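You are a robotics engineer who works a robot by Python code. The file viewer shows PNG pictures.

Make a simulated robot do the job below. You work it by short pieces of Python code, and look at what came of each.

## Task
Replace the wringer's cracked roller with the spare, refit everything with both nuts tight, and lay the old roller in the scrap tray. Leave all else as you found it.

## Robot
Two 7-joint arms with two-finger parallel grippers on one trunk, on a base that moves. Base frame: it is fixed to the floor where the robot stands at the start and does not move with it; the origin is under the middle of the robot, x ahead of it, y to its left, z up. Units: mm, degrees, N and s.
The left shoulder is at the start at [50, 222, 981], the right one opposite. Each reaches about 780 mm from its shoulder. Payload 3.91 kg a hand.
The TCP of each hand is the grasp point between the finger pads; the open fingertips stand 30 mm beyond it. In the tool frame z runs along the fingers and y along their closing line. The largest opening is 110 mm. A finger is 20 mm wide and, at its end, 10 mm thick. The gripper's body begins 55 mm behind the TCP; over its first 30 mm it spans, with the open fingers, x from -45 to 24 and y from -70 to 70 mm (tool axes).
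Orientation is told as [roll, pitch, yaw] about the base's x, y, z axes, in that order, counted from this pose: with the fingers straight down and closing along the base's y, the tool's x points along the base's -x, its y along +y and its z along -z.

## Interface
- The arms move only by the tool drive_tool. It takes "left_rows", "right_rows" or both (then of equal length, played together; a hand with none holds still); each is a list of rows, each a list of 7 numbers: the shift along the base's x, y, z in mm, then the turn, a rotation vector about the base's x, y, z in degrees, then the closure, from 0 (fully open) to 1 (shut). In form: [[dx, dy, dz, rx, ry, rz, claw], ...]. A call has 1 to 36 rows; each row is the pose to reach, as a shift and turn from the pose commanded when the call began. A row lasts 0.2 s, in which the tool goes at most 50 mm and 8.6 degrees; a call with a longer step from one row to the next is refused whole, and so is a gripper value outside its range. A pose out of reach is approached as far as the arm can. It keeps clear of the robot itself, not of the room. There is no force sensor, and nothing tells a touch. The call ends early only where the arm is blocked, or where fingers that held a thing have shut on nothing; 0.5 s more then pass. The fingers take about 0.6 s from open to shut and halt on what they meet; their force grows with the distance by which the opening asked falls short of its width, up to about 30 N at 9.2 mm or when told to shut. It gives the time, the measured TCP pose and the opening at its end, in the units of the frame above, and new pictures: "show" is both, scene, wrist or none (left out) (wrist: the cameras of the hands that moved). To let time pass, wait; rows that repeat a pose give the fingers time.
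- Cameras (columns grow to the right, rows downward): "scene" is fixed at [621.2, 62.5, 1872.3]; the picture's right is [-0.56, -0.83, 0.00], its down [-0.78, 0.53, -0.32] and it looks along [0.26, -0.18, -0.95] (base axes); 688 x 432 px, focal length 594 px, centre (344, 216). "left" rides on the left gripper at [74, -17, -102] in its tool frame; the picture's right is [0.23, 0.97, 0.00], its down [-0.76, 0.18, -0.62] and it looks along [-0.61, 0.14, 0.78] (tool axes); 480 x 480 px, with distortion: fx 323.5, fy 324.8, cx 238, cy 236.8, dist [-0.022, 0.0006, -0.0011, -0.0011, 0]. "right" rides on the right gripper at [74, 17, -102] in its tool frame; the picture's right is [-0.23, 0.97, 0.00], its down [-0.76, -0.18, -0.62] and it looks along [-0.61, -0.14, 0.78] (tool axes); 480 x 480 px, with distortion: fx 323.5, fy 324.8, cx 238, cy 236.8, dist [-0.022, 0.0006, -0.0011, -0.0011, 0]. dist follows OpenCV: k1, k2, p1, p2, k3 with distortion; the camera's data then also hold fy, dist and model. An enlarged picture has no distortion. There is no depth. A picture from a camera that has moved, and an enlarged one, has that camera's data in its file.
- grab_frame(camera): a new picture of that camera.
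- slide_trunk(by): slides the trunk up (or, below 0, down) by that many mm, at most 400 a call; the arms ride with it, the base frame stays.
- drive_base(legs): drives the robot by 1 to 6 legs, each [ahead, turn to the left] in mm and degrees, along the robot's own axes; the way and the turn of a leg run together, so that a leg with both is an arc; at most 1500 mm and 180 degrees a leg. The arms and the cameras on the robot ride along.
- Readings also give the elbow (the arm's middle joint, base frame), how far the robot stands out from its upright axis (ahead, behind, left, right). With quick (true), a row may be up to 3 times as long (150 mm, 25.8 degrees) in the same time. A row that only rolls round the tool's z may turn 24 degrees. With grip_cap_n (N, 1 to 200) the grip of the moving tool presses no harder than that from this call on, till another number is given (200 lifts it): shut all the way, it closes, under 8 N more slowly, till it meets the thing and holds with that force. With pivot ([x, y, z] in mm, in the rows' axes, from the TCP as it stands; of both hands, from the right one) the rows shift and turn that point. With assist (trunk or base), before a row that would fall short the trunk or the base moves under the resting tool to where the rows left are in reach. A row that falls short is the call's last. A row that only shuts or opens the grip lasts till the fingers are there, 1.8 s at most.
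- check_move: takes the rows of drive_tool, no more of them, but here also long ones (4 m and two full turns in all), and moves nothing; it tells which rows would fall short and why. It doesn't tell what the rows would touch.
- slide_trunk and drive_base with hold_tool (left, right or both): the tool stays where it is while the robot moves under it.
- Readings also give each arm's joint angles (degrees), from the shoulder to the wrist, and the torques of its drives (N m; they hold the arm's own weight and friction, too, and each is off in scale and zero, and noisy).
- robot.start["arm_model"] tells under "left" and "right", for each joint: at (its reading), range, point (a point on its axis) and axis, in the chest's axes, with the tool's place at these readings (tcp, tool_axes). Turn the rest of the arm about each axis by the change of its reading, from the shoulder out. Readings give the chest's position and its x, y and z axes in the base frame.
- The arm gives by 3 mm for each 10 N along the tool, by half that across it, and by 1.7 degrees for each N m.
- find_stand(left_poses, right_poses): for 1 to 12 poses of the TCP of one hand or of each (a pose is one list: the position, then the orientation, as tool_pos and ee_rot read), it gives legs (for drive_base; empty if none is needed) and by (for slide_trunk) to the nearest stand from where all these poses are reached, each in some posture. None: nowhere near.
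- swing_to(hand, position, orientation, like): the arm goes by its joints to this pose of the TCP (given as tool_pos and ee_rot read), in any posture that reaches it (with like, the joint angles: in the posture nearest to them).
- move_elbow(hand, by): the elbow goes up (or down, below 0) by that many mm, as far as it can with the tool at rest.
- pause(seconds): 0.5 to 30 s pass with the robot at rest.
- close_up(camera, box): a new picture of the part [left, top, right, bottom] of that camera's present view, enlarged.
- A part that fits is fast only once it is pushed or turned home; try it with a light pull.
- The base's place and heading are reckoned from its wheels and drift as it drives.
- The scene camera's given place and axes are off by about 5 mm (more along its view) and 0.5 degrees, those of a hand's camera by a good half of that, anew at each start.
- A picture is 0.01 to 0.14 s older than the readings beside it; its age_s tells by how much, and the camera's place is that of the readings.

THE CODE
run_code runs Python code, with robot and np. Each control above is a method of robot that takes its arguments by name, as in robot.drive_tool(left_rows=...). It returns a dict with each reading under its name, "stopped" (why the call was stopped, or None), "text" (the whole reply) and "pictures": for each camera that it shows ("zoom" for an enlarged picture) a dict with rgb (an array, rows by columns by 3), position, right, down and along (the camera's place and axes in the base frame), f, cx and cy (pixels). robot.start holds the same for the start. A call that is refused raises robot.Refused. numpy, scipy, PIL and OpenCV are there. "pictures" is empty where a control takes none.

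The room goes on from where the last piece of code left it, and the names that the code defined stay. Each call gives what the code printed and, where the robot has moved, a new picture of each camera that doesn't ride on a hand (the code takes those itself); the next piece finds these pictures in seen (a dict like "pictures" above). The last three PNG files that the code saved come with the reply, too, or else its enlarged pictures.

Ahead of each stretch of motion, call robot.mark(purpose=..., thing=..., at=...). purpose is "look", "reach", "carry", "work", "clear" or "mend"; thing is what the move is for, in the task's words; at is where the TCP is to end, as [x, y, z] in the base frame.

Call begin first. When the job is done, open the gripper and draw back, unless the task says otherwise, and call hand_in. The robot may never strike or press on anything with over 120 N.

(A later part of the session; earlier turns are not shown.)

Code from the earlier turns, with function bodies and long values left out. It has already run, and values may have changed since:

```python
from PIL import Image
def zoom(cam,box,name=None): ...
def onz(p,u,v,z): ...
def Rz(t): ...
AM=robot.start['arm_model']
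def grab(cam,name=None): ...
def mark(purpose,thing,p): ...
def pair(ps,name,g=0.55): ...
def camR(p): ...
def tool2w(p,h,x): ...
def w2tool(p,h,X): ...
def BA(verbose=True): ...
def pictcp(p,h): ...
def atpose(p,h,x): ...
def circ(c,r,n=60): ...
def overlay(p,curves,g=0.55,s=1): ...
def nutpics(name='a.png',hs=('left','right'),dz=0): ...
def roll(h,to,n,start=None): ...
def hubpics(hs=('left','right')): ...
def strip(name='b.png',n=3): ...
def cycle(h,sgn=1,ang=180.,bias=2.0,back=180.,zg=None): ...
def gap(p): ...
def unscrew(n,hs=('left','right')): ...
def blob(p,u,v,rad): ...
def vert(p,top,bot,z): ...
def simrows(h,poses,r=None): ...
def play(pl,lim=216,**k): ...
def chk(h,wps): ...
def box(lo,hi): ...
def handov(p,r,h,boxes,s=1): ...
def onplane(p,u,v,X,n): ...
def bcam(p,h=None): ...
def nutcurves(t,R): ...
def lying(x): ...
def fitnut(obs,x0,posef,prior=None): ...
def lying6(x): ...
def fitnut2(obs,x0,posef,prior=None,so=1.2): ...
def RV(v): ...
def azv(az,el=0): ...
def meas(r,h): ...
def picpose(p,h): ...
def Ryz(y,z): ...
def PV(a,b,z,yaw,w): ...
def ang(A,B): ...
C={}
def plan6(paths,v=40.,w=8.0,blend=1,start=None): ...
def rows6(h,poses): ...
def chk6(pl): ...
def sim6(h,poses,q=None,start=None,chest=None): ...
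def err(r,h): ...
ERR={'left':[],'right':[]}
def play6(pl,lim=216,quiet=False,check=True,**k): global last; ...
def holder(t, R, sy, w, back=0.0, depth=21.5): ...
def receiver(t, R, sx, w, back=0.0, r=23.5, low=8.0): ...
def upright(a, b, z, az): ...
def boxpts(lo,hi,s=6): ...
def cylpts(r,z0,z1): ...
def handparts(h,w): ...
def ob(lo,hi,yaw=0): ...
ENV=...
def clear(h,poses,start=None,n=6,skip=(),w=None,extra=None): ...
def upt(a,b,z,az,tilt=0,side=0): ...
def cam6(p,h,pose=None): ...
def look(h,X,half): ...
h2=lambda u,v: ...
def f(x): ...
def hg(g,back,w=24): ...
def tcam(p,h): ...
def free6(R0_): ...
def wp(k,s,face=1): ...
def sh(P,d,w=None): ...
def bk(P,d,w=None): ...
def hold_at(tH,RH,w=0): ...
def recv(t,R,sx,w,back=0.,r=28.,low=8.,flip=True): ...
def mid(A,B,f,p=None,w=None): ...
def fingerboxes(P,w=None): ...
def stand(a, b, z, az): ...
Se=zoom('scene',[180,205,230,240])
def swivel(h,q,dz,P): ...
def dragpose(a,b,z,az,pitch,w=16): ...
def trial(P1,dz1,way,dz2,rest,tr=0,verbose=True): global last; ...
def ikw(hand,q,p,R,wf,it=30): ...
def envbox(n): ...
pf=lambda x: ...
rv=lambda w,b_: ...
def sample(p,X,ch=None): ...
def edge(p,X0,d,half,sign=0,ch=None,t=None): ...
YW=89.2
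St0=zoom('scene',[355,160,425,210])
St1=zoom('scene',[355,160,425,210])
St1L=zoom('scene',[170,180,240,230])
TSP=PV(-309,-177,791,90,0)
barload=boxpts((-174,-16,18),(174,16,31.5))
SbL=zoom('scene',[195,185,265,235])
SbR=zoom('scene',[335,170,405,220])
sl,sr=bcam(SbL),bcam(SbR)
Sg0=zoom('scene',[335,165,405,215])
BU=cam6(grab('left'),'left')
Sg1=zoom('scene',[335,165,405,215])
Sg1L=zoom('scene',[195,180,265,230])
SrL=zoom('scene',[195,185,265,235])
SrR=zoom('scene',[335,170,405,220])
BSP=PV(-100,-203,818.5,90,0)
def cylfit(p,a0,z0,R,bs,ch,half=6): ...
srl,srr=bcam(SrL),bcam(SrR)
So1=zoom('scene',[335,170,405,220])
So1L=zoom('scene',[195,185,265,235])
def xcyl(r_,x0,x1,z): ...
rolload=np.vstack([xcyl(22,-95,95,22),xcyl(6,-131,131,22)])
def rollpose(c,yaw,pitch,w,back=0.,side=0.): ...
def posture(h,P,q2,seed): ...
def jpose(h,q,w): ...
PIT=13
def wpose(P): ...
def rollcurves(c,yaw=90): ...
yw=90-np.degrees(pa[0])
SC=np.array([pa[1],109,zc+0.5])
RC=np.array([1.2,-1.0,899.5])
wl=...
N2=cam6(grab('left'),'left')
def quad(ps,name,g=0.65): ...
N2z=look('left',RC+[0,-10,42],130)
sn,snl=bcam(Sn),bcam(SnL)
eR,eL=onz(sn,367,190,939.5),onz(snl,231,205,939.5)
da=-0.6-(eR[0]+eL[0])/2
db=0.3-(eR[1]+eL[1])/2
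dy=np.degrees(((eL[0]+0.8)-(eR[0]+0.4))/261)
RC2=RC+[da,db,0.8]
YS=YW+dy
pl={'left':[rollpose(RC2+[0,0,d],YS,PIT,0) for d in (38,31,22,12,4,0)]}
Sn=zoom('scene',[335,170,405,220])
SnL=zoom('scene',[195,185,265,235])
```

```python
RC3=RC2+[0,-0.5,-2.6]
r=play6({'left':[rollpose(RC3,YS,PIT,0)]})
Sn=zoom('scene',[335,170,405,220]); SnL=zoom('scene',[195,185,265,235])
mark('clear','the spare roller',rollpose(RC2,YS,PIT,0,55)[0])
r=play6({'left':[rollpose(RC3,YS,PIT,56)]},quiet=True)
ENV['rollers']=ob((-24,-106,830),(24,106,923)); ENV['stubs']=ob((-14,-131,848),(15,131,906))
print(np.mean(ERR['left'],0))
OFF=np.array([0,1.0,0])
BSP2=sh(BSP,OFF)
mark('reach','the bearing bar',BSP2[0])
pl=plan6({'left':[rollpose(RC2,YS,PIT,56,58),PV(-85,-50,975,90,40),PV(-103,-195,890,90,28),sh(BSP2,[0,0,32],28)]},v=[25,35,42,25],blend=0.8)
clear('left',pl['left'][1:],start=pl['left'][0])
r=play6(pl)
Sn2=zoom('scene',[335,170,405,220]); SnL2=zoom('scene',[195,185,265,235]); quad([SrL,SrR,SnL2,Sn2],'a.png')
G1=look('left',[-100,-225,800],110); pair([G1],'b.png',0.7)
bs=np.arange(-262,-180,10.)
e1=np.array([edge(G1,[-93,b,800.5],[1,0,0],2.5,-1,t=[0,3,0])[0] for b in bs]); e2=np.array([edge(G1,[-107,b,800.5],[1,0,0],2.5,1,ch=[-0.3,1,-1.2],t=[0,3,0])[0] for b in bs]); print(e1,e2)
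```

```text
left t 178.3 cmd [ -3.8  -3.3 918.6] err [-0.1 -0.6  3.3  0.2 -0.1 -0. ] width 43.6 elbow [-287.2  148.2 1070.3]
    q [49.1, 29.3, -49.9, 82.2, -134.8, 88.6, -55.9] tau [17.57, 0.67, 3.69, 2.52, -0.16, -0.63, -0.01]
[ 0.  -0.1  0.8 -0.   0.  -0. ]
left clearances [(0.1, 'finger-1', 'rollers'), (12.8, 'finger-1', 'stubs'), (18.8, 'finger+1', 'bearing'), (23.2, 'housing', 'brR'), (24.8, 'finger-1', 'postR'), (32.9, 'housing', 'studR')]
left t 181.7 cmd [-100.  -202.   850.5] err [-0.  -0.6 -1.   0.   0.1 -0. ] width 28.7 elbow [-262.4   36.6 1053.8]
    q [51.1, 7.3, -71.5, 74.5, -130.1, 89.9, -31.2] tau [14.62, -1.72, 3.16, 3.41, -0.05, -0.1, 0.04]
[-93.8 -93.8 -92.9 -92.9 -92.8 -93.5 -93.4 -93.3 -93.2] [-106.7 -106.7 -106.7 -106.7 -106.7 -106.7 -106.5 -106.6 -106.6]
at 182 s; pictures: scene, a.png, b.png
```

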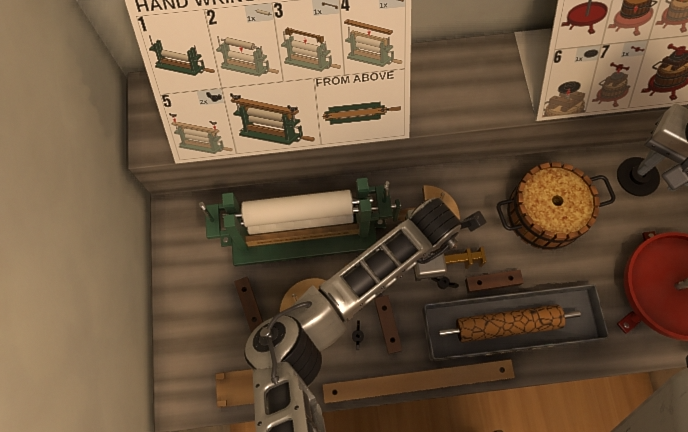

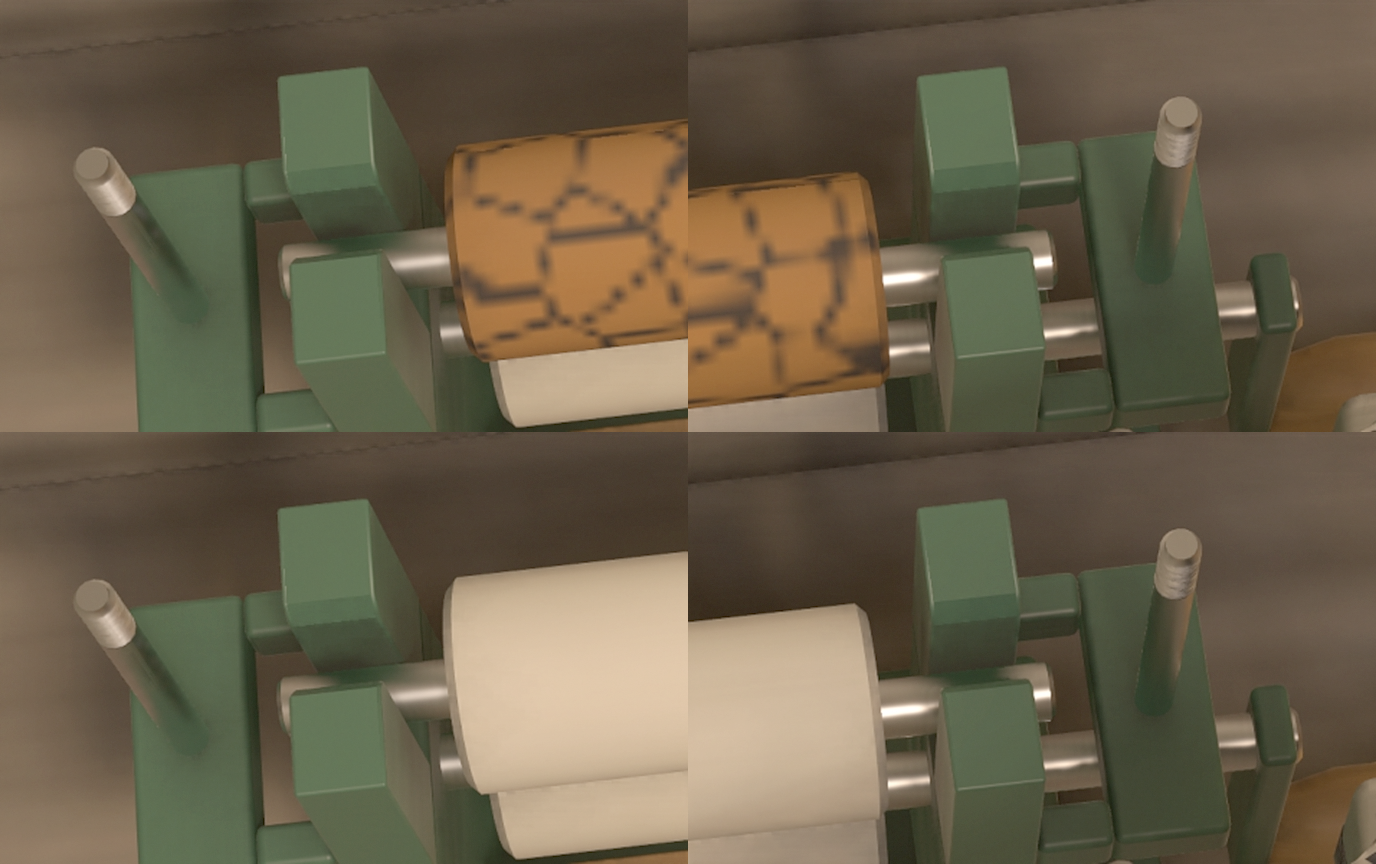

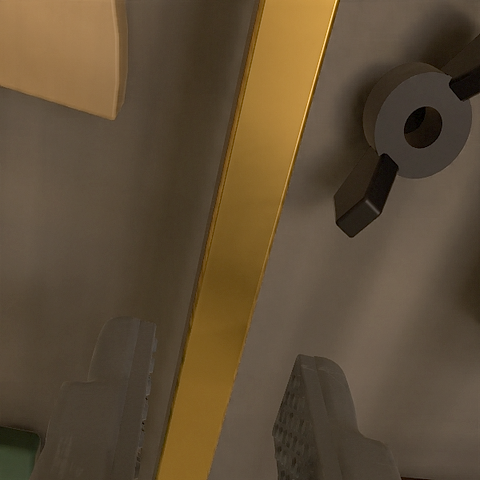

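```python
BSP2=sh(BSP,[0,0.7,0.3])
pl=plan6({'left':[sh(BSP2,[0,0,0],28)]},v=20,blend=0.6); pl['left']+=[sh(BSP2,[0,0,0],0)]
r=play6(pl)
G2=cam6(grab('left'),'left')
for k in ('bearing','bearingL','bearingR'): del ENV[k]
YB=89.4
BEAR2=PV(0.6,-1.0,964.5,YB,0)
mark('carry','the bearing bar',BEAR2[0])
wl=[sh(BSP2,[0,0,45]),PV(-102,-180,910,90,0),PV(-70,-10,1012,YB,0),sh(BEAR2,[0,0,52]),sh(BEAR2,[0,0,34])]
pl=plan6({'left':wl},v=[20,30,38,28,14],blend=0.8); print(len(pl['left']))
bearload=np.vstack([boxpts((-131,-7,17),(131,7,32)),boxpts((-131,-15,17),(-97,15,59)),boxpts((97,-15,17),(131,15,59))])
clear('left',pl['left'][2:],start=pl['left'][1],w=14,extra=bearload,n=9)
r=play6(pl)
Sg=zoom('scene',[335,165,405,215]); SgL=zoom('scene',[195,180,265,230]); quad([Sg1L,Sg1,SgL,Sg],'a.png')
G3=cam6(grab('left'),'left'); pair([BU,G3],'b.png',0.7)
```

```text
left t 183.2 cmd [-100.  -202.3  818.8] err [-0.3  0.1  0.   0.   0.1  0. ] width 13.7 elbow [-266.5   30.5 1043.9]
    q [49.3, 6.2, -73.2, 69.7, -131.4, 85.3, -33.0] tau [14.92, -1.94, 2.87, 3.61, 0.08, -0.11, 0.02]
15
left clearances [(7.5, 'load', 'postL'), (7.5, 'load', 'postR'), (10.2, 'load', 'discM'), (12.6, 'load', 'studR'), (16.5, 'load', 'rollers'), (17.0, 'load', 'studL'), (17.5, 'load', 'discR'), (21.3, 'load', 'blockM'), (21.9, 'housing', 'brR')]
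left t 186.7 cmd [  0.6  -1.  998.5] err [ 0.5 -0.6  0.3 -0.2  0.1 -0.1] width 13.7 elbow [-244.7  145.3 1152.4]
    q [70.3, 29.1, -64.4, 71.2, -111.3, 98.6, -56.0] tau [22.3, 0.22, 5.1, 2.47, 0.05, -0.03, 0.04]
at 187 s; pictures: scene, a.png, b.png
```

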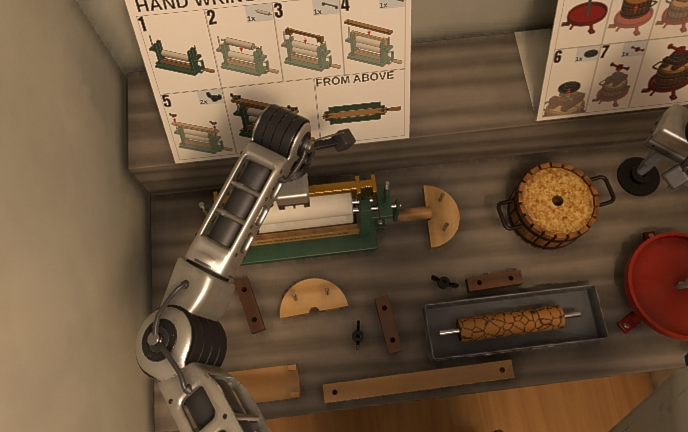

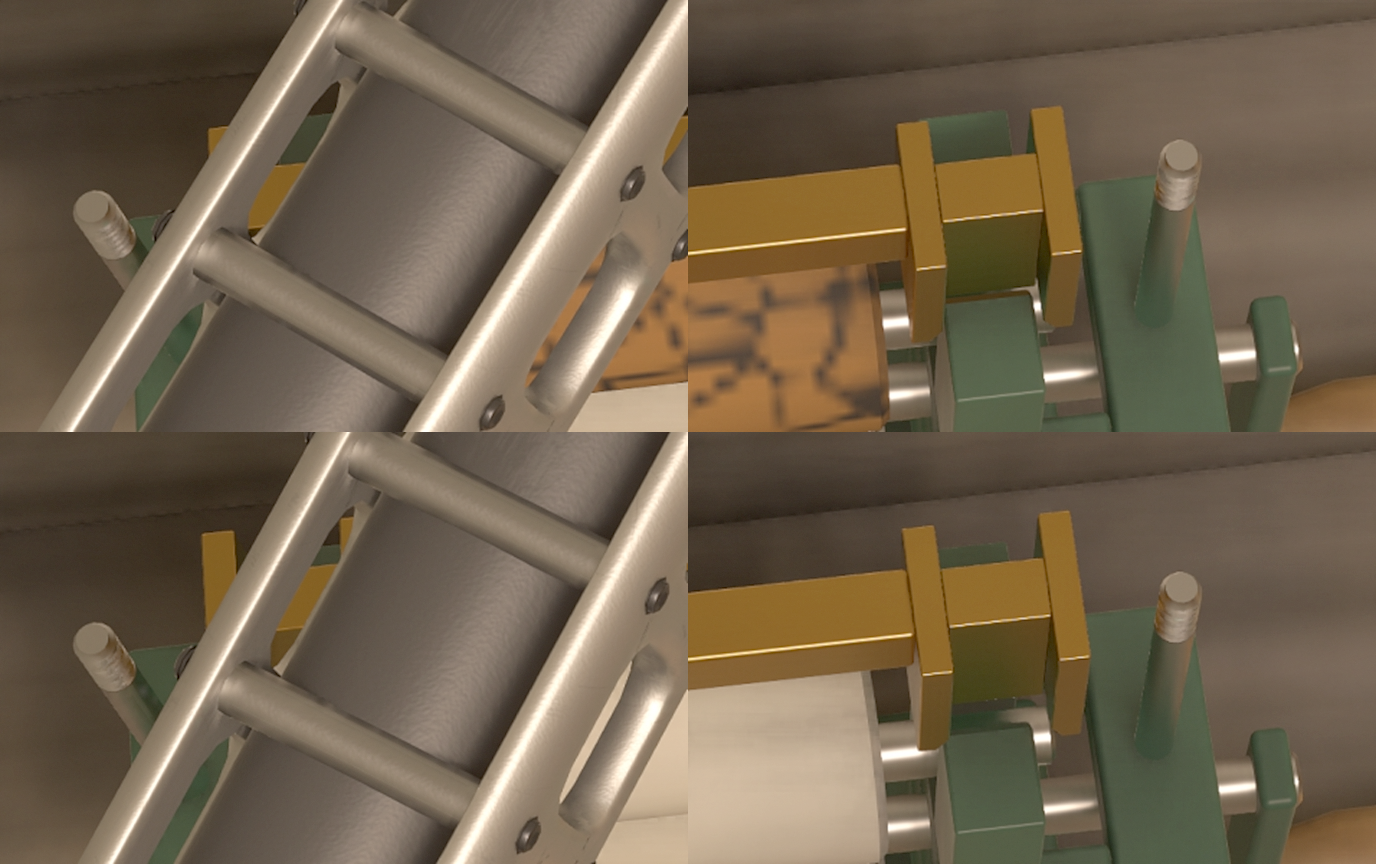

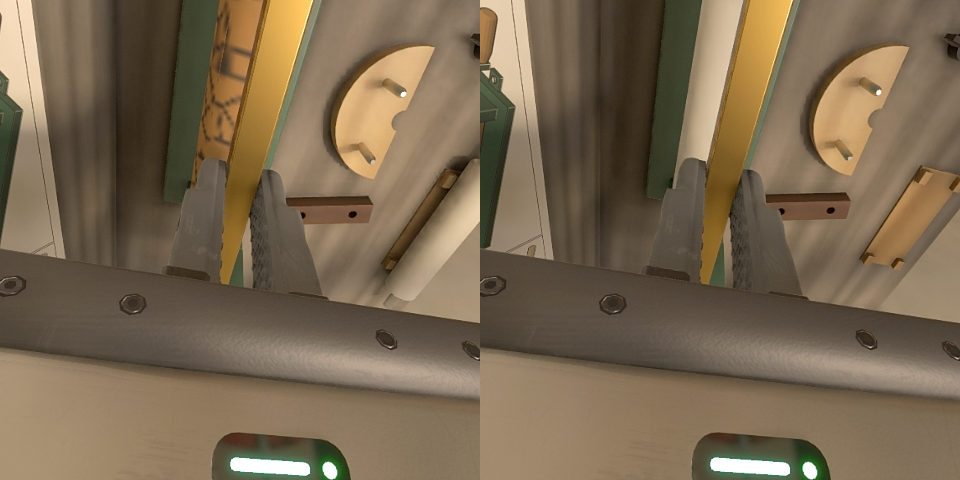

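```python
sg,sgl=bcam(Sg),bcam(SgL); zt=944
print('initial',onz(sr,366,113,zt),onz(sl,233,133,zt))
print('gripped',onz(sg,366,152,zt))
print('+24',onz(sg,373,107,zt+24),onz(sgl,208,129,zt+24))
print('now',onz(sg,381,79,zt+34),onz(sgl,201,101,zt+34))
print('tongue bottom front edge now',vert(sg,(361,182),(353,262),zt+34), 'flange',vert(sg,(400,224),(392,301),zt+34))
print('post inner top edges',onz(sg,343,293,931),onz(srr,328,161,931), onz(srr,330,182,926),onz(srr,327,235,900))
```

```text
initial [  13.4 -130.   944. ] [ 12.9 130.9 944. ]
gripped [  14.3 -130.1  944. ]
+24 [  13.9 -130.3  968. ] [ 13.6 130.7 968. ]
now [  15.3 -131.6  978. ] [ 15.3 129.8 978. ]
tongue bottom front edge now (array([  -4.9, -125.1,  978. ]), np.float64(42.6014947518445)) flange (array([ -14. , -131.2,  978. ]), np.float64(41.610326016037156))
post inner top edges [  -9.5 -123.   931. ] [   9.3 -122.5  931. ] [   6.7 -122.8  926. ] [   5.2 -123.   900. ]
at 187 s; pictures: none, as the robot has not moved
```

```python
BEAR3=PV(0.6-1.1,-1.0+1.2,964.5,YB+0.05,0)
r=play6({'left':[sh(BEAR3,[0,0,d]) for d in (31,26,20,12,4,-1.5)]})
Sg=zoom('scene',[335,165,405,215]); SgL=zoom('scene',[195,185,265,235]); quad([SbL,Sg0,SgL,Sg],'a.png')
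```

```text
left t 188.3 cmd [ -0.5   0.2 963. ] err [ 0.3 -0.2  0.9 -0.1  0.1 -0.2] width 13.7 elbow [-249.8  144.5 1138.9]
    q [67.3, 28.9, -65.8, 69.9, -112.8, 94.5, -56.8] tau [21.46, 0.02, 4.31, 1.76, -0.04, -0.11, 0.0]
at 188 s; pictures: scene, a.png
```

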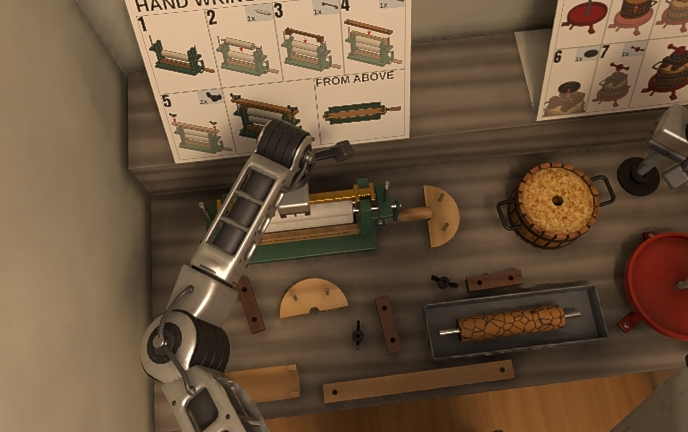

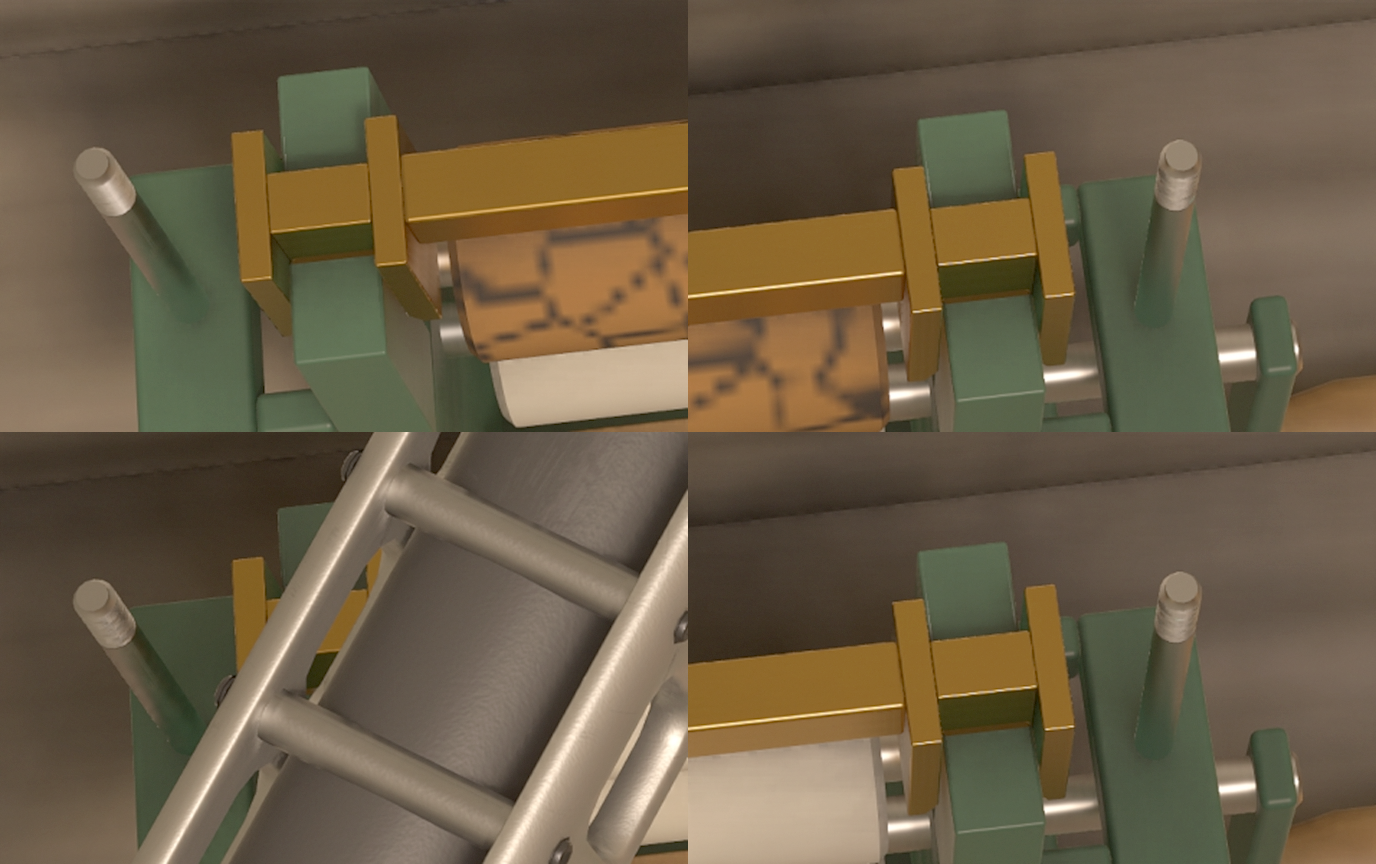

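```python
r=play6({'left':[sh(BEAR3,[0,0,-4])]})
mark('clear','the bearing bar',sh(BEAR3,[0,0,40])[0])
r=play6({'left':[sh(BEAR3,[0,0,-4],26)]},quiet=True)
ENV['bearing']=ob((-7,-132,900),(7,132,947))
TSP2=sh(TSP,[0,1.2,1.0])
mark('reach',"the wringer's top bar",TSP2[0])
pl=plan6({'left':[sh(BEAR3,[0,0,40],26),PV(-80,-55,1000,90,36),PV(-290,-172,880,90,44),sh(TSP2,[0,0,34],44)]},v=[22,38,42,25],blend=0.8)
clear('left',pl['left'][1:],start=pl['left'][0]); els,qs,e=sim6('left',pl['left']+[TSP2]); print(els[:,1].max(),qs[-1],chk6({'left':pl['left']+[TSP2]}))
r=play6(pl)
Sg=zoom('scene',[335,170,405,220]); SgL=zoom('scene',[195,185,265,235]); quad([SbL,SbR,SgL,Sg],'a.png')
G4=cam6(grab('left'),'left'); pair([G4],'b.png',0.7)
bs=np.arange(-235,-170,10.)
e1=np.array([edge(G4,[-293,b,773.5],[1,0,0],3,-1,ch=[1,0,-1],t=[0,3,0])[0] for b in bs]); e2=np.array([edge(G4,[-325,b,773.5],[1,0,0],4,1,ch=[1,0,-1],t=[0,3,0])[0] for b in bs]); print(e1,e2)
```

```text
left t 188.8 cmd [ -0.5   0.2 960.5] err [ 0.3 -0.2  3.4 -0.1  0.1 -0.2] width 13.7 elbow [-248.7  146.4 1138.4]
    q [67.3, 28.8, -65.8, 69.6, -112.8, 94.4, -56.9] tau [16.79, 0.08, 3.2, 1.58, -0.08, -0.55, 0.02]
left clearances [(5.4, 'finger-1', 'bearing'), (16.2, 'finger-1', 'tray'), (20.8, 'finger+1', 'rollers'), (23.5, 'finger+1', 'topbar'), (30.6, 'finger-1', 'blockK'), (36.5, 'finger+1', 'bench')]
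163.22647259241575 [  36.4   22.7  -90.8  110.7 -143.9   87.9   -2.4] every row is in reach
left t 192.9 cmd [-309.  -175.8  826. ] err [ 0.2  0.9  1.  -0.1  0.1  0.2] width 44.9 elbow [-323.   115.4 1018.4]
    q [38.7, 23.1, -89.2, 116.0, -140.7, 92.6, -0.5] tau [8.61, -1.45, 2.47, 4.1, 0.01, -0.14, 0.01]
[-293.4 -293.2 -293.2 -293.2 -293.1 -293.  -292.9] [-325.5 -325.4 -325.3 -325.3 -325.1 -325.1 -325. ]
at 193 s; pictures: scene, a.png, b.png
```

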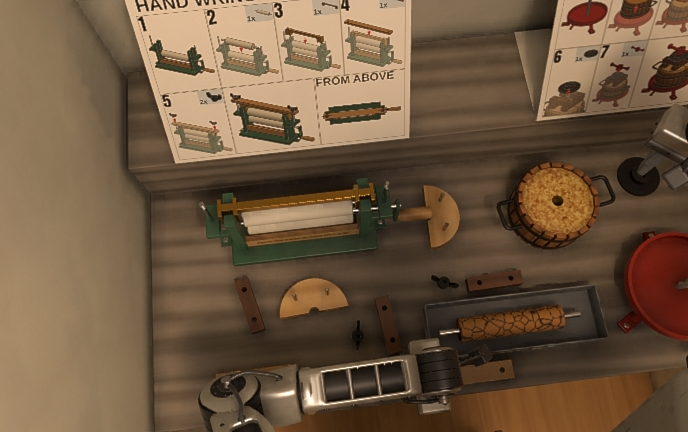

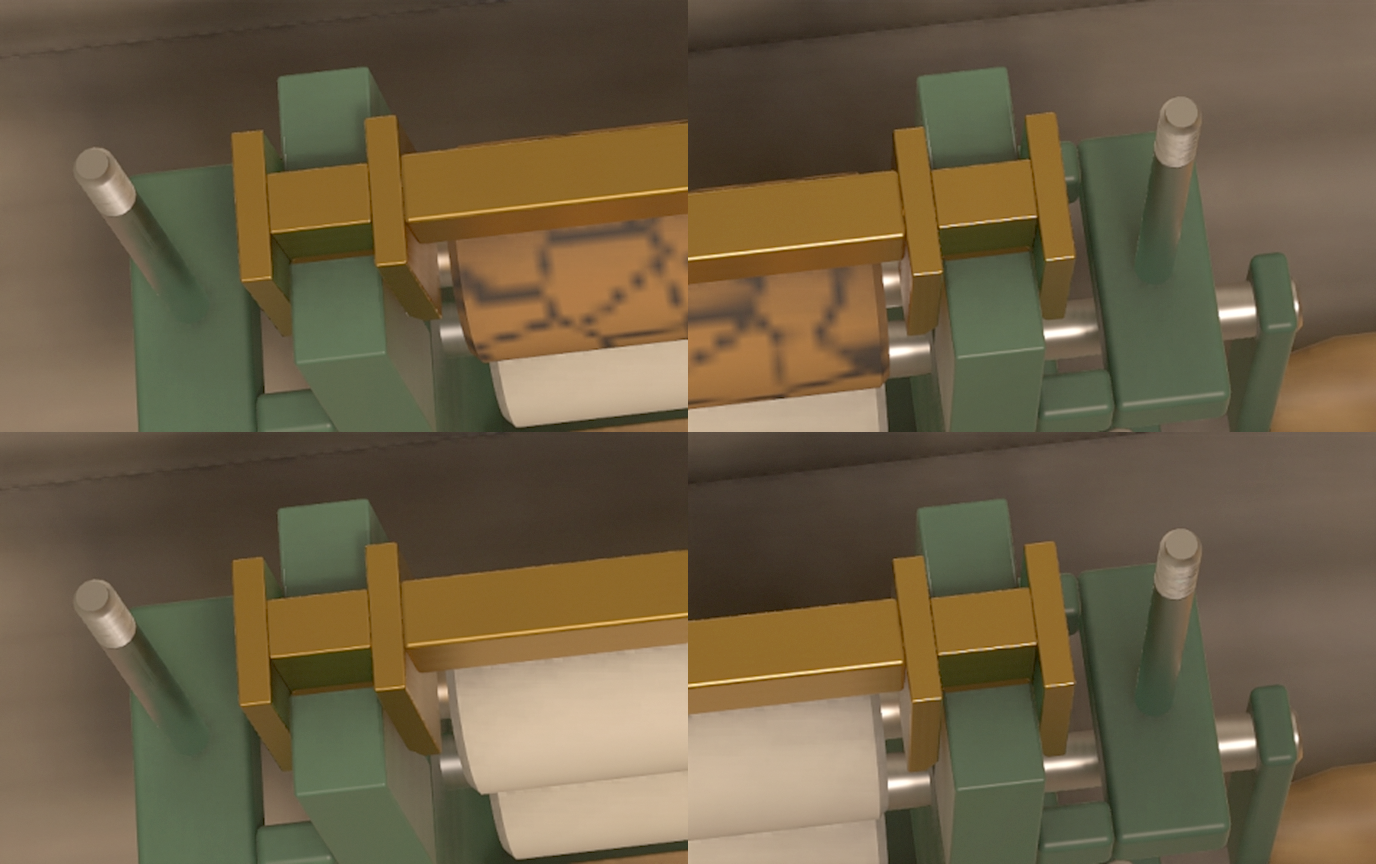

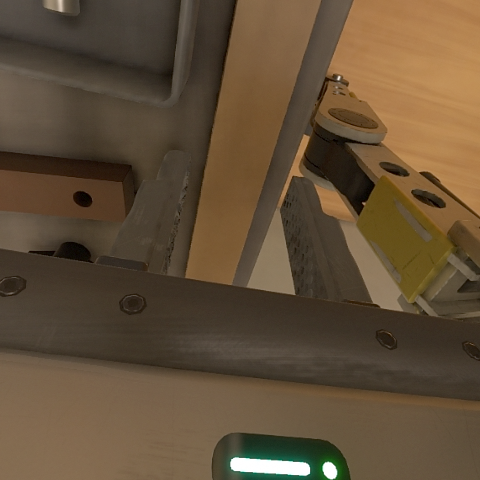

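```python
TSP2=PV(-309.1,-176,791.8,89.8,0)
pl=plan6({'left':[sh(TSP2,[0,0,0],44)]},v=20,blend=0.6); pl['left']+=[TSP2]
r=play6(pl)
del ENV['topbar']
TOP2=PV(-0.3,0.2,978.5,89.35,0)
mark('carry',"the wringer's top bar",TOP2[0])
wl=[sh(TSP2,[0,0,50]),PV(-283,-170,880,89.8,0),PV(-75,-50,1022,89.35,0),sh(TOP2,[0,0,50]),sh(TOP2,[0,0,33])]
pl=plan6({'left':wl},v=[22,32,40,32,14],blend=0.8); print(len(pl['left']))
clear('left',pl['left'][2:],start=pl['left'][1],w=32,extra=barload,n=8)
r=play6(pl)
Su=zoom('scene',[355,160,425,210]); SuL=zoom('scene',[170,180,240,230]); quad([St1L,St1,SuL,Su],'a.png')
```

```text
left t 194.6 cmd [-309.1 -176.   791.8] err [-0.7  1.3 -1.3 -0.1  0.1 -0.2] width 31.4 elbow [-331.3  112.4 1010. ]
    q [36.8, 22.7, -91.4, 110.6, -143.5, 87.3, -2.5] tau [9.04, -1.49, 2.38, 4.16, -0.04, -0.04, 0.0]
17
left clearances [(5.0, 'load', 'studL'), (5.0, 'load', 'studR'), (12.7, 'load', 'tray'), (32.7, 'load', 'bench'), (33.0, 'load', 'bearing'), (33.9, 'finger-1', 'blockK'), (35.8, 'load', 'old'), (41.1, 'load', 'cradle')]
left t 198.3 cmd [  -0.3    0.2 1011.5] err [-0.4  1.3  0.   0.1 -0.   0. ] width 31.4 elbow [-243.3  151.8 1164.8]
    q [73.2, 30.5, -67.6, 72.3, -108.2, 98.2, -54.8] tau [18.96, -0.12, 4.08, 1.38, -0.02, -0.19, 0.04]
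at 198 s; pictures: scene, a.png
```

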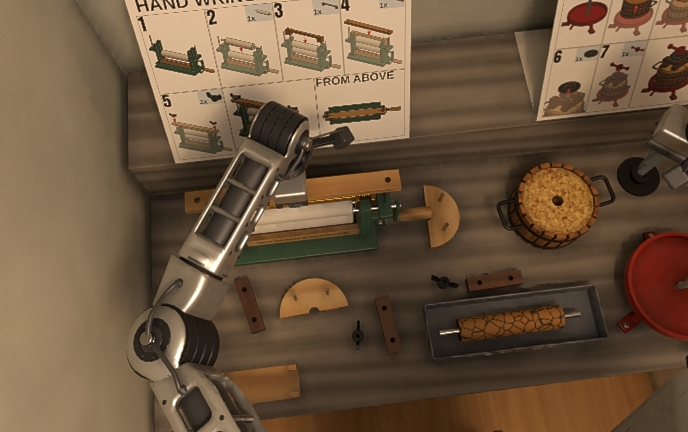

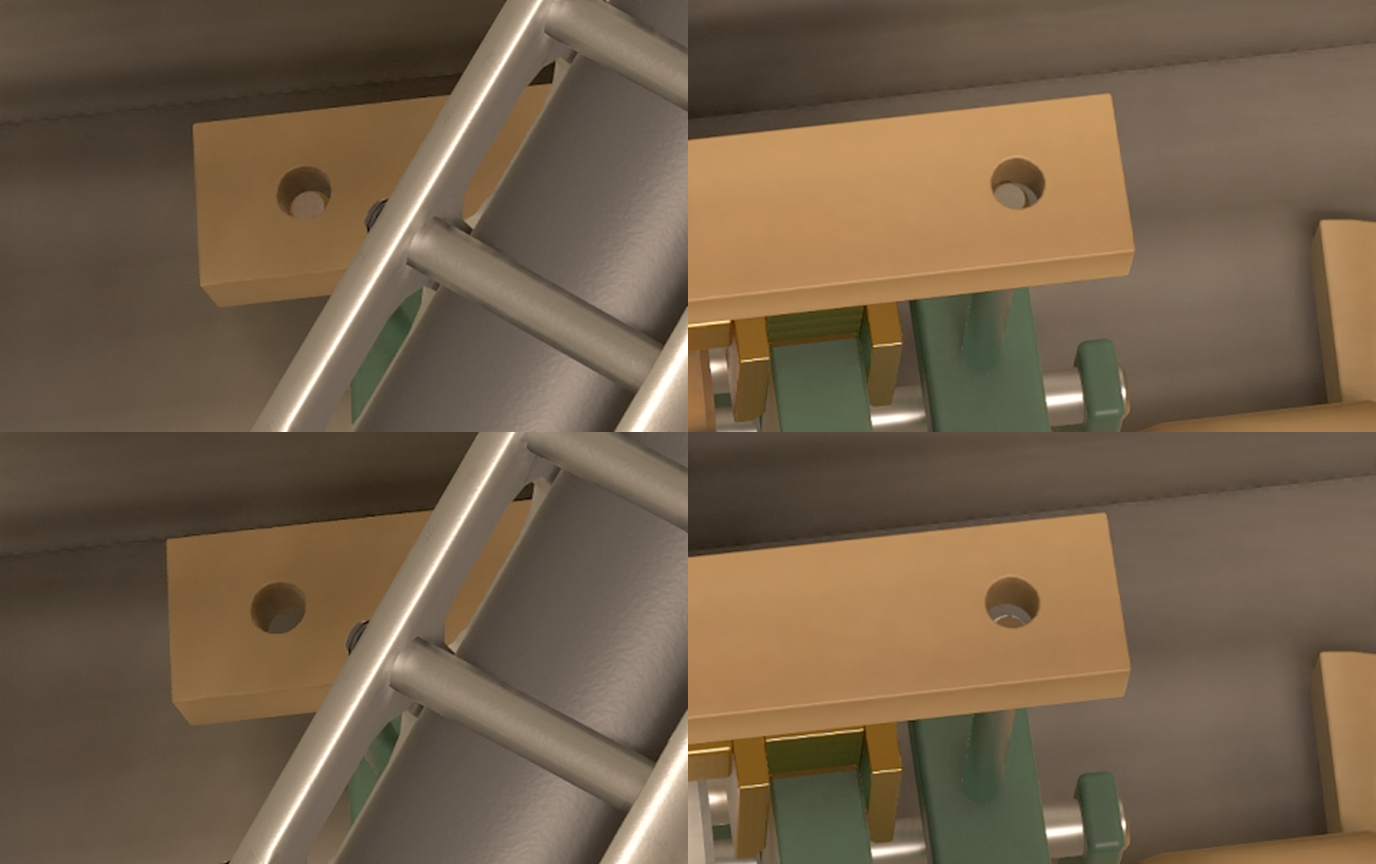

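```python
su,sul=bcam(Su),bcam(SuL)
for zs_ in (971,973.5):
    sR,sL=onz(su,319.5,200,zs_),onz(sl,93,162,zs_); sp=np.linalg.norm(sR-sL); print('studs',sR,sL,sp)
    zb=zs_-13.3
    for nm,d,uR,uL in (('ref+22',22,(330,183),(303.5,192)),('now',33,(324.5,170),(278,176))):
        hR,hL=onz(su,*uR,zb+d),onz(sul,*uL,zb+d); print('  ',nm,(hR-sR)[:2],(hL-sL)[:2],round(np.linalg.norm(hR-hL),2))
    print('   seated',(onz(su,316.5,229,zb)-sR)[:2])
```

```text
studs [  -0.  -151.1  971. ] [ -0.3 152.2 971. ] 303.2291421468061
   ref+22 [-0.2 -1.4] [-0.6 -0.9] 303.64
   now [-1.8  0.7] [-1.2  1.2] 303.75
   seated [-0.7 -0.2]
studs [  -1.  -150.7  973.5] [ -1.3 151.6 973.5] 302.3880538794512
   ref+22 [-0.2 -1.3] [-0.6 -0.9] 302.79
   now [-1.8  0.7] [-1.3  1.2] 302.89
   seated [-0.7 -0.3]
at 198 s; pictures: none, as the robot has not moved
```

```python
TOP3=PV(-0.3+1.3,0.2-0.95,978.5,89.45,0)
r=play6({'left':[sh(TOP3,[0,0,d]) for d in (30,25,18,10,3,-2)]})
Su=zoom('scene',[355,160,425,210]); SuL=zoom('scene',[180,205,230,240]); quad([Se,St0,SuL,Su],'a.png')
```

```text
left t 199.8 cmd [  1.   -0.8 976.5] err [-0.  -0.7  1.6  0.   0.  -0.1] width 31.4 elbow [-243.2  149.7 1151.9]
    q [70.4, 29.6, -68.9, 70.3, -109.7, 94.3, -55.7] tau [16.9, 0.14, 3.79, 1.36, 0.11, -0.39, -0.01]
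at 200 s; pictures: scene, a.png
```

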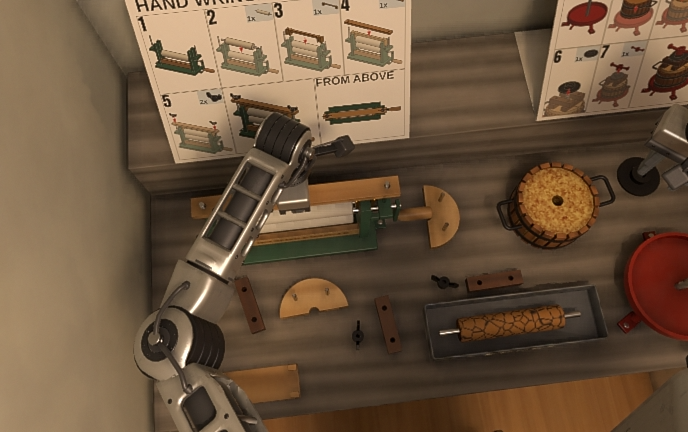

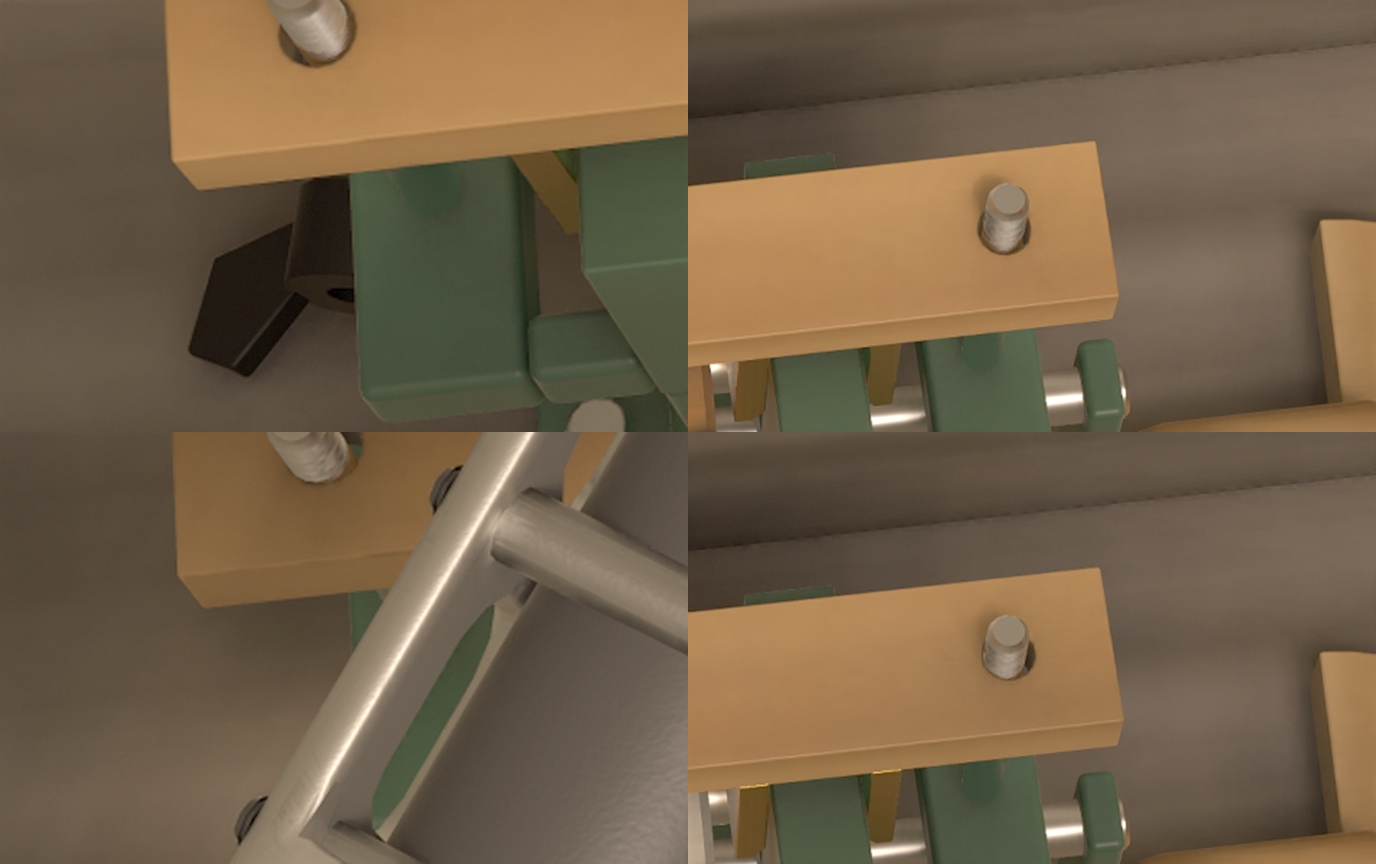

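```python
TOP4=PV(0.1,0.1,978.2,89.55,0)
r=play6({'left':[TOP4]},quiet=True)
mark('clear',"the wringer's top bar",sh(TOP4,[0,0,35])[0])
r=play6({'left':[sh(TOP4,[0,0,0],44)]},quiet=True)
ENV['topbar']=ob((-16,-174,945),(17,174,961))
C['right']=sh(C['right'],[0,0,0])
GL=PV(-215,-78.5,793.5,170,38); GRr=PV(-137.5,-251.5,793.5,-118,36)
for k in('nutL','nutR','nutRh'): del ENV[k]
mark('reach','the two wing nuts',GL[0])
wl=[sh(TOP4,[0,0,34],44),PV(-95,-60,990,122,40),sh(GL,[0,0,75]),sh(GL,[0,0,38])]
pr=sh(GRr,[0,0,75])
wr=[mid(C['right'],pr,0.12),mid(C['right'],pr,0.5,(-120,-360,1010)),pr,sh(GRr,[0,0,38])]
pl=plan6({'left':wl,'right':wr},v=[30,42,42,25],blend=0.8); print(len(pl['left']))
clear('left',pl['left'][1:]+[GL],start=pl['left'][0]); clear('right',pl['right']+[GRr]); els,qs,e=sim6('left',pl['left']); print(els[:,1].max(),qs[-1])
print(chk6({'left':pl['left']+[GL],'right':pl['right']+[GRr]}))
```

```text
15
left clearances [(4.0, 'finger+1', 'bench'), (4.5, 'finger-1', 'topbar'), (11.1, 'finger+1', 'blockK'), (20.1, 'finger-1', 'bearing'), (34.4, 'finger-1', 'discM'), (38.0, 'finger+1', 'rollers')]
right clearances [(4.0, 'finger+1', 'bench'), (5.7, 'finger-1', 'tray'), (27.7, 'finger+1', 'blockM'), (34.7, 'finger-1', 'old'), (35.5, 'finger+1', 'discR'), (36.8, 'camera', 'brR')]
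181.94757456161474 [  37.2   37.   -71.9  110.9 -133.7   88.7   55.7]
every row is in reach
at 201 s; pictures: scene
```

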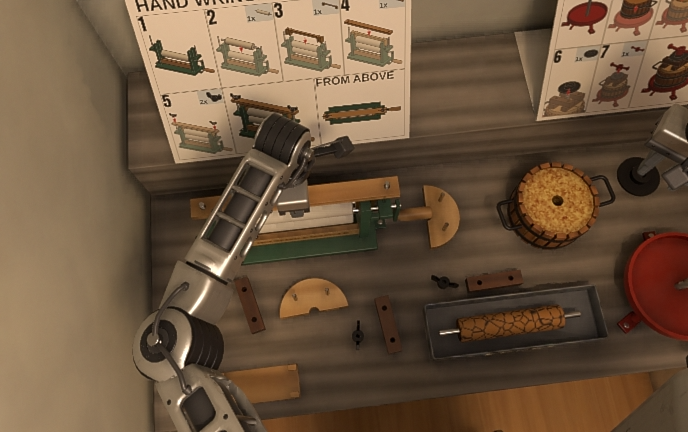

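```python
r=play6(pl)
Su=zoom('scene',[355,160,425,210]); SuL=zoom('scene',[170,185,240,235]); pair([SuL,Su],'b.png',0.65)
NP={'left':(np.array([-215,-78.5,760.5]),Rz(np.radians(-10))),'right':(np.array([-137.5,-251.5,760.5]),Rz(np.radians(62)))}
H1={h:look(h,NP[h][0]+[0,0,16],75) for h in NP}
Image.fromarray(np.hstack([overlay(H1[h],nutcurves(*NP[h]),0.5) for h in NP])).save('a.png')
```

```text
left t 204.4 cmd [-215.   -78.5  831.5] err [ 0.4 -0.6  0.8 -0.2  0.1 -0.2] width 38.6 elbow [-346.4  173.9 1038.9]
    q [36.8, 36.8, -71.2, 111.1, -133.7, 89.1, 55.3] tau [10.2, 0.82, 3.2, 3.53, 0.06, -0.18, 0.0]
right t 204.4 cmd [-137.5 -251.5  831.5] err [-1.1 -0.3 -0.6 -0.1 -0.   0.2] width 36.1 elbow [-203.4 -501.8 1156.7]
    q [75.1, 17.8, -112.7, 89.5, -105.6, 63.6, 17.9] tau [11.13, 0.17, 5.06, 1.01, -0.08, -0.15, -0.03]
at 204 s; pictures: scene, b.png, a.png
```

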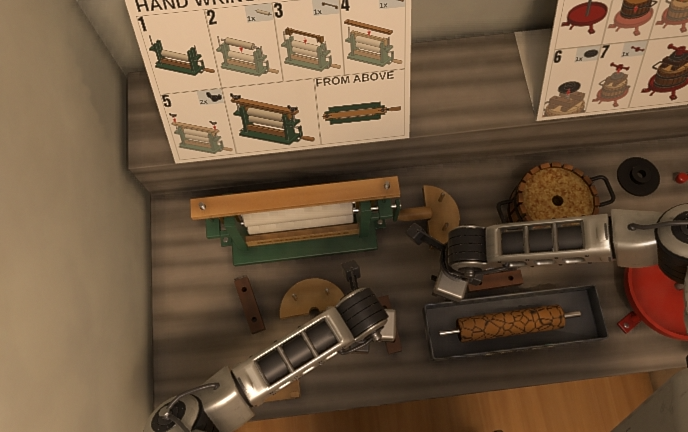

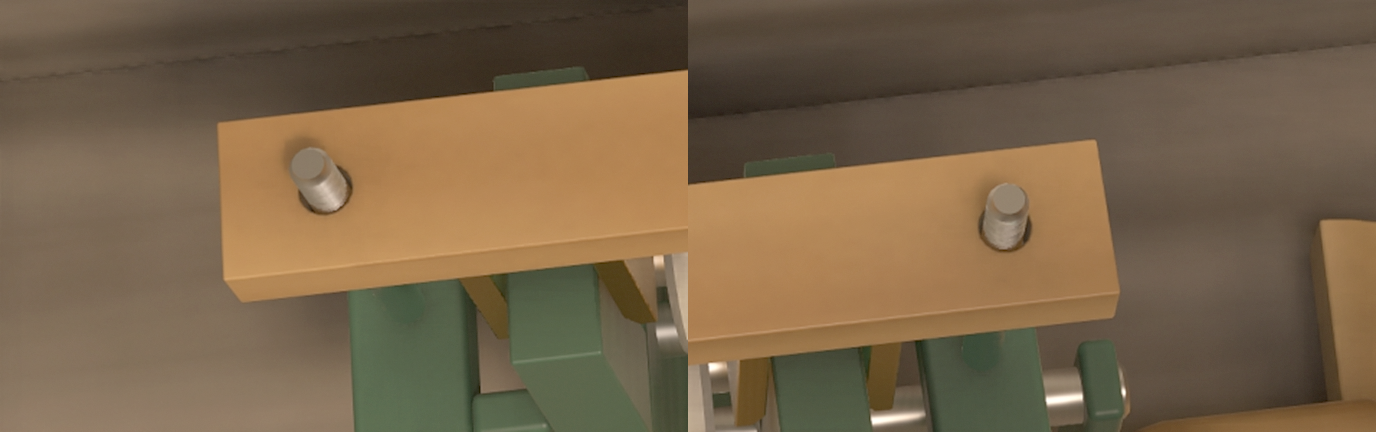

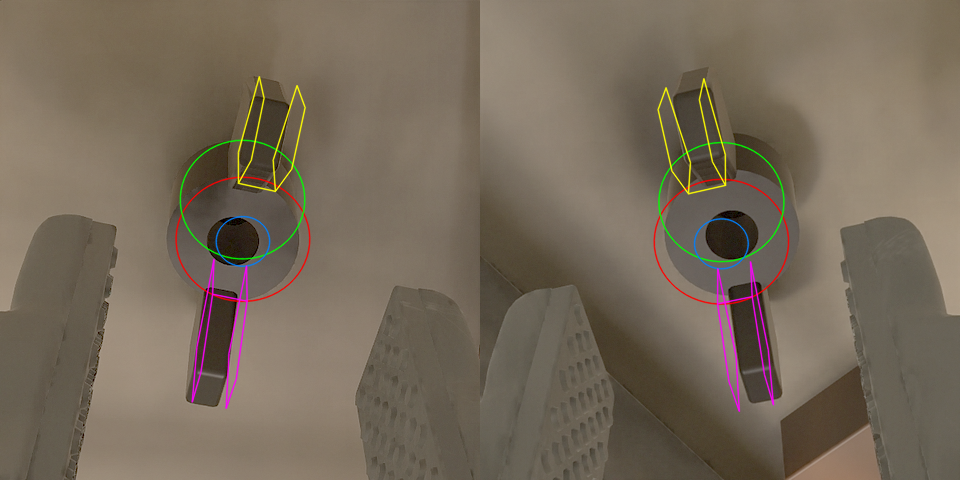

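```python
GP={}
for h,c_,w0,w1,y_ in (('left',(233,241.5),(273,100),(202,404),170),('right',(252,235),(210,92),(285,401),-118)):
    c=onz(H1[h],*c_,776.5); d=onz(H1[h],*w0,787)-onz(H1[h],*w1,787); yaw=np.degrees(np.arctan2(d[1],d[0]))+180; yaw=(yaw-y_+180)%360-180+y_
    print(h,c,round(yaw,1)); GP[h]=(c[0],c[1],793.5,yaw)
pl=plan6({h:[PV(*GP[h],34)] for h in GP},v=18,blend=0.6)
for h in GP: pl[h]+=[PV(*GP[h],0)]
r=play6(pl,grip_cap_n=22)
def hubview(h,half=70):
    q=look(h,C[h][0]+C[h][1][:,2]*17,half); return q
H2={h:hubview(h) for h in GP}
NT=(np.array([0,0,33.]),np.diag([1.,-1,-1]))
Image.fromarray(np.hstack([overlay(tcam(H2[h],h),nutcurves(*NT),0.5) for h in NP])).save('a.png')
```

```text
left [-215.1  -76.9  776.5] 170.5
right [-135.1 -251.5  776.5] -118.3
left t 206.7 cmd [-215.1  -76.9  793.5] err [-0.  -0.2  0.3 -0.2  0.  -0.3] width 21.2 elbow [-353.7  173.5 1031. ]
    q [34.1, 35.7, -73.0, 105.3, -136.9, 83.5, 53.7] tau [10.43, 0.43, 2.85, 3.69, 0.01, -0.09, 0.02]
right t 206.7 cmd [-135.1 -251.5  793.5] err [-0.9  0.4 -1.5 -0.1 -0.   0.1] width 21.0 elbow [-210.6 -487.1 1130.9]
    q [70.5, 15.3, -113.8, 82.4, -107.3, 60.2, 15.8] tau [11.33, -0.91, 4.89, 0.68, -0.02, -0.06, -0.07]
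at 207 s; pictures: scene, a.png
```

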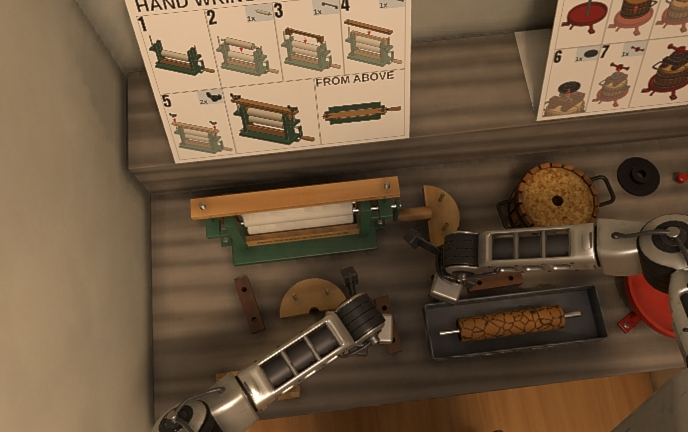

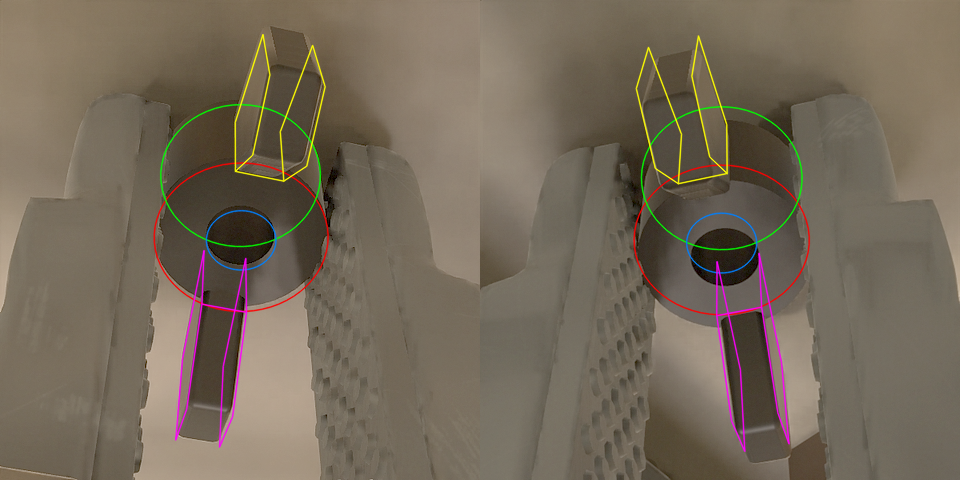

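```python
NOFF={}
for h,uv,zb in (('left',(241,235),33.2),('right',(244.5,257),31.9)):
    NOFF[h]=onz(tcam(H2[h],h),*uv,zb-16)+[0,0,16]; print(h,NOFF[h])
STUD={'left':np.array([1.9,152.0]),'right':np.array([-0.4,-152.0])}
mark('carry','the two wing nuts',[*STUD['left'],999])
r=play6({h:[sh(C[h],[0,0,d]) for d in (8,26,40)] for h in GP})
H3={h:hubview(h) for h in GP}
Image.fromarray(np.vstack([np.hstack([overlay(tcam(H[h],h),nutcurves(NOFF[h],NT[1]),0.5) for h in NP]) for H in(H2,H3)])).save('a.png')
```

```text
left [ 0.7 -0.1 33.2]
right [-1.4  0.1 31.9]
left t 207.8 cmd [-215.1  -76.9  833.5] err [ 0.5  0.4  0.2 -0.2  0.  -0.2] width 21.2 elbow [-346.6  178.6 1041.7]
    q [36.7, 37.3, -70.8, 111.5, -133.6, 89.2, 55.5] tau [11.01, -0.09, 3.04, 3.35, 0.01, -0.04, 0.02]
right t 207.8 cmd [-135.1 -251.5  833.5] err [-1.8  0.1  0.2 -0.1 -0.   0.1] width 21.0 elbow [-201.6 -499.6 1152.7]
    q [75.0, 18.0, -111.9, 89.1, -105.4, 64.1, 17.5] tau [10.97, -0.87, 5.09, 0.55, -0.06, -0.08, -0.02]
at 208 s; pictures: scene, a.png
```

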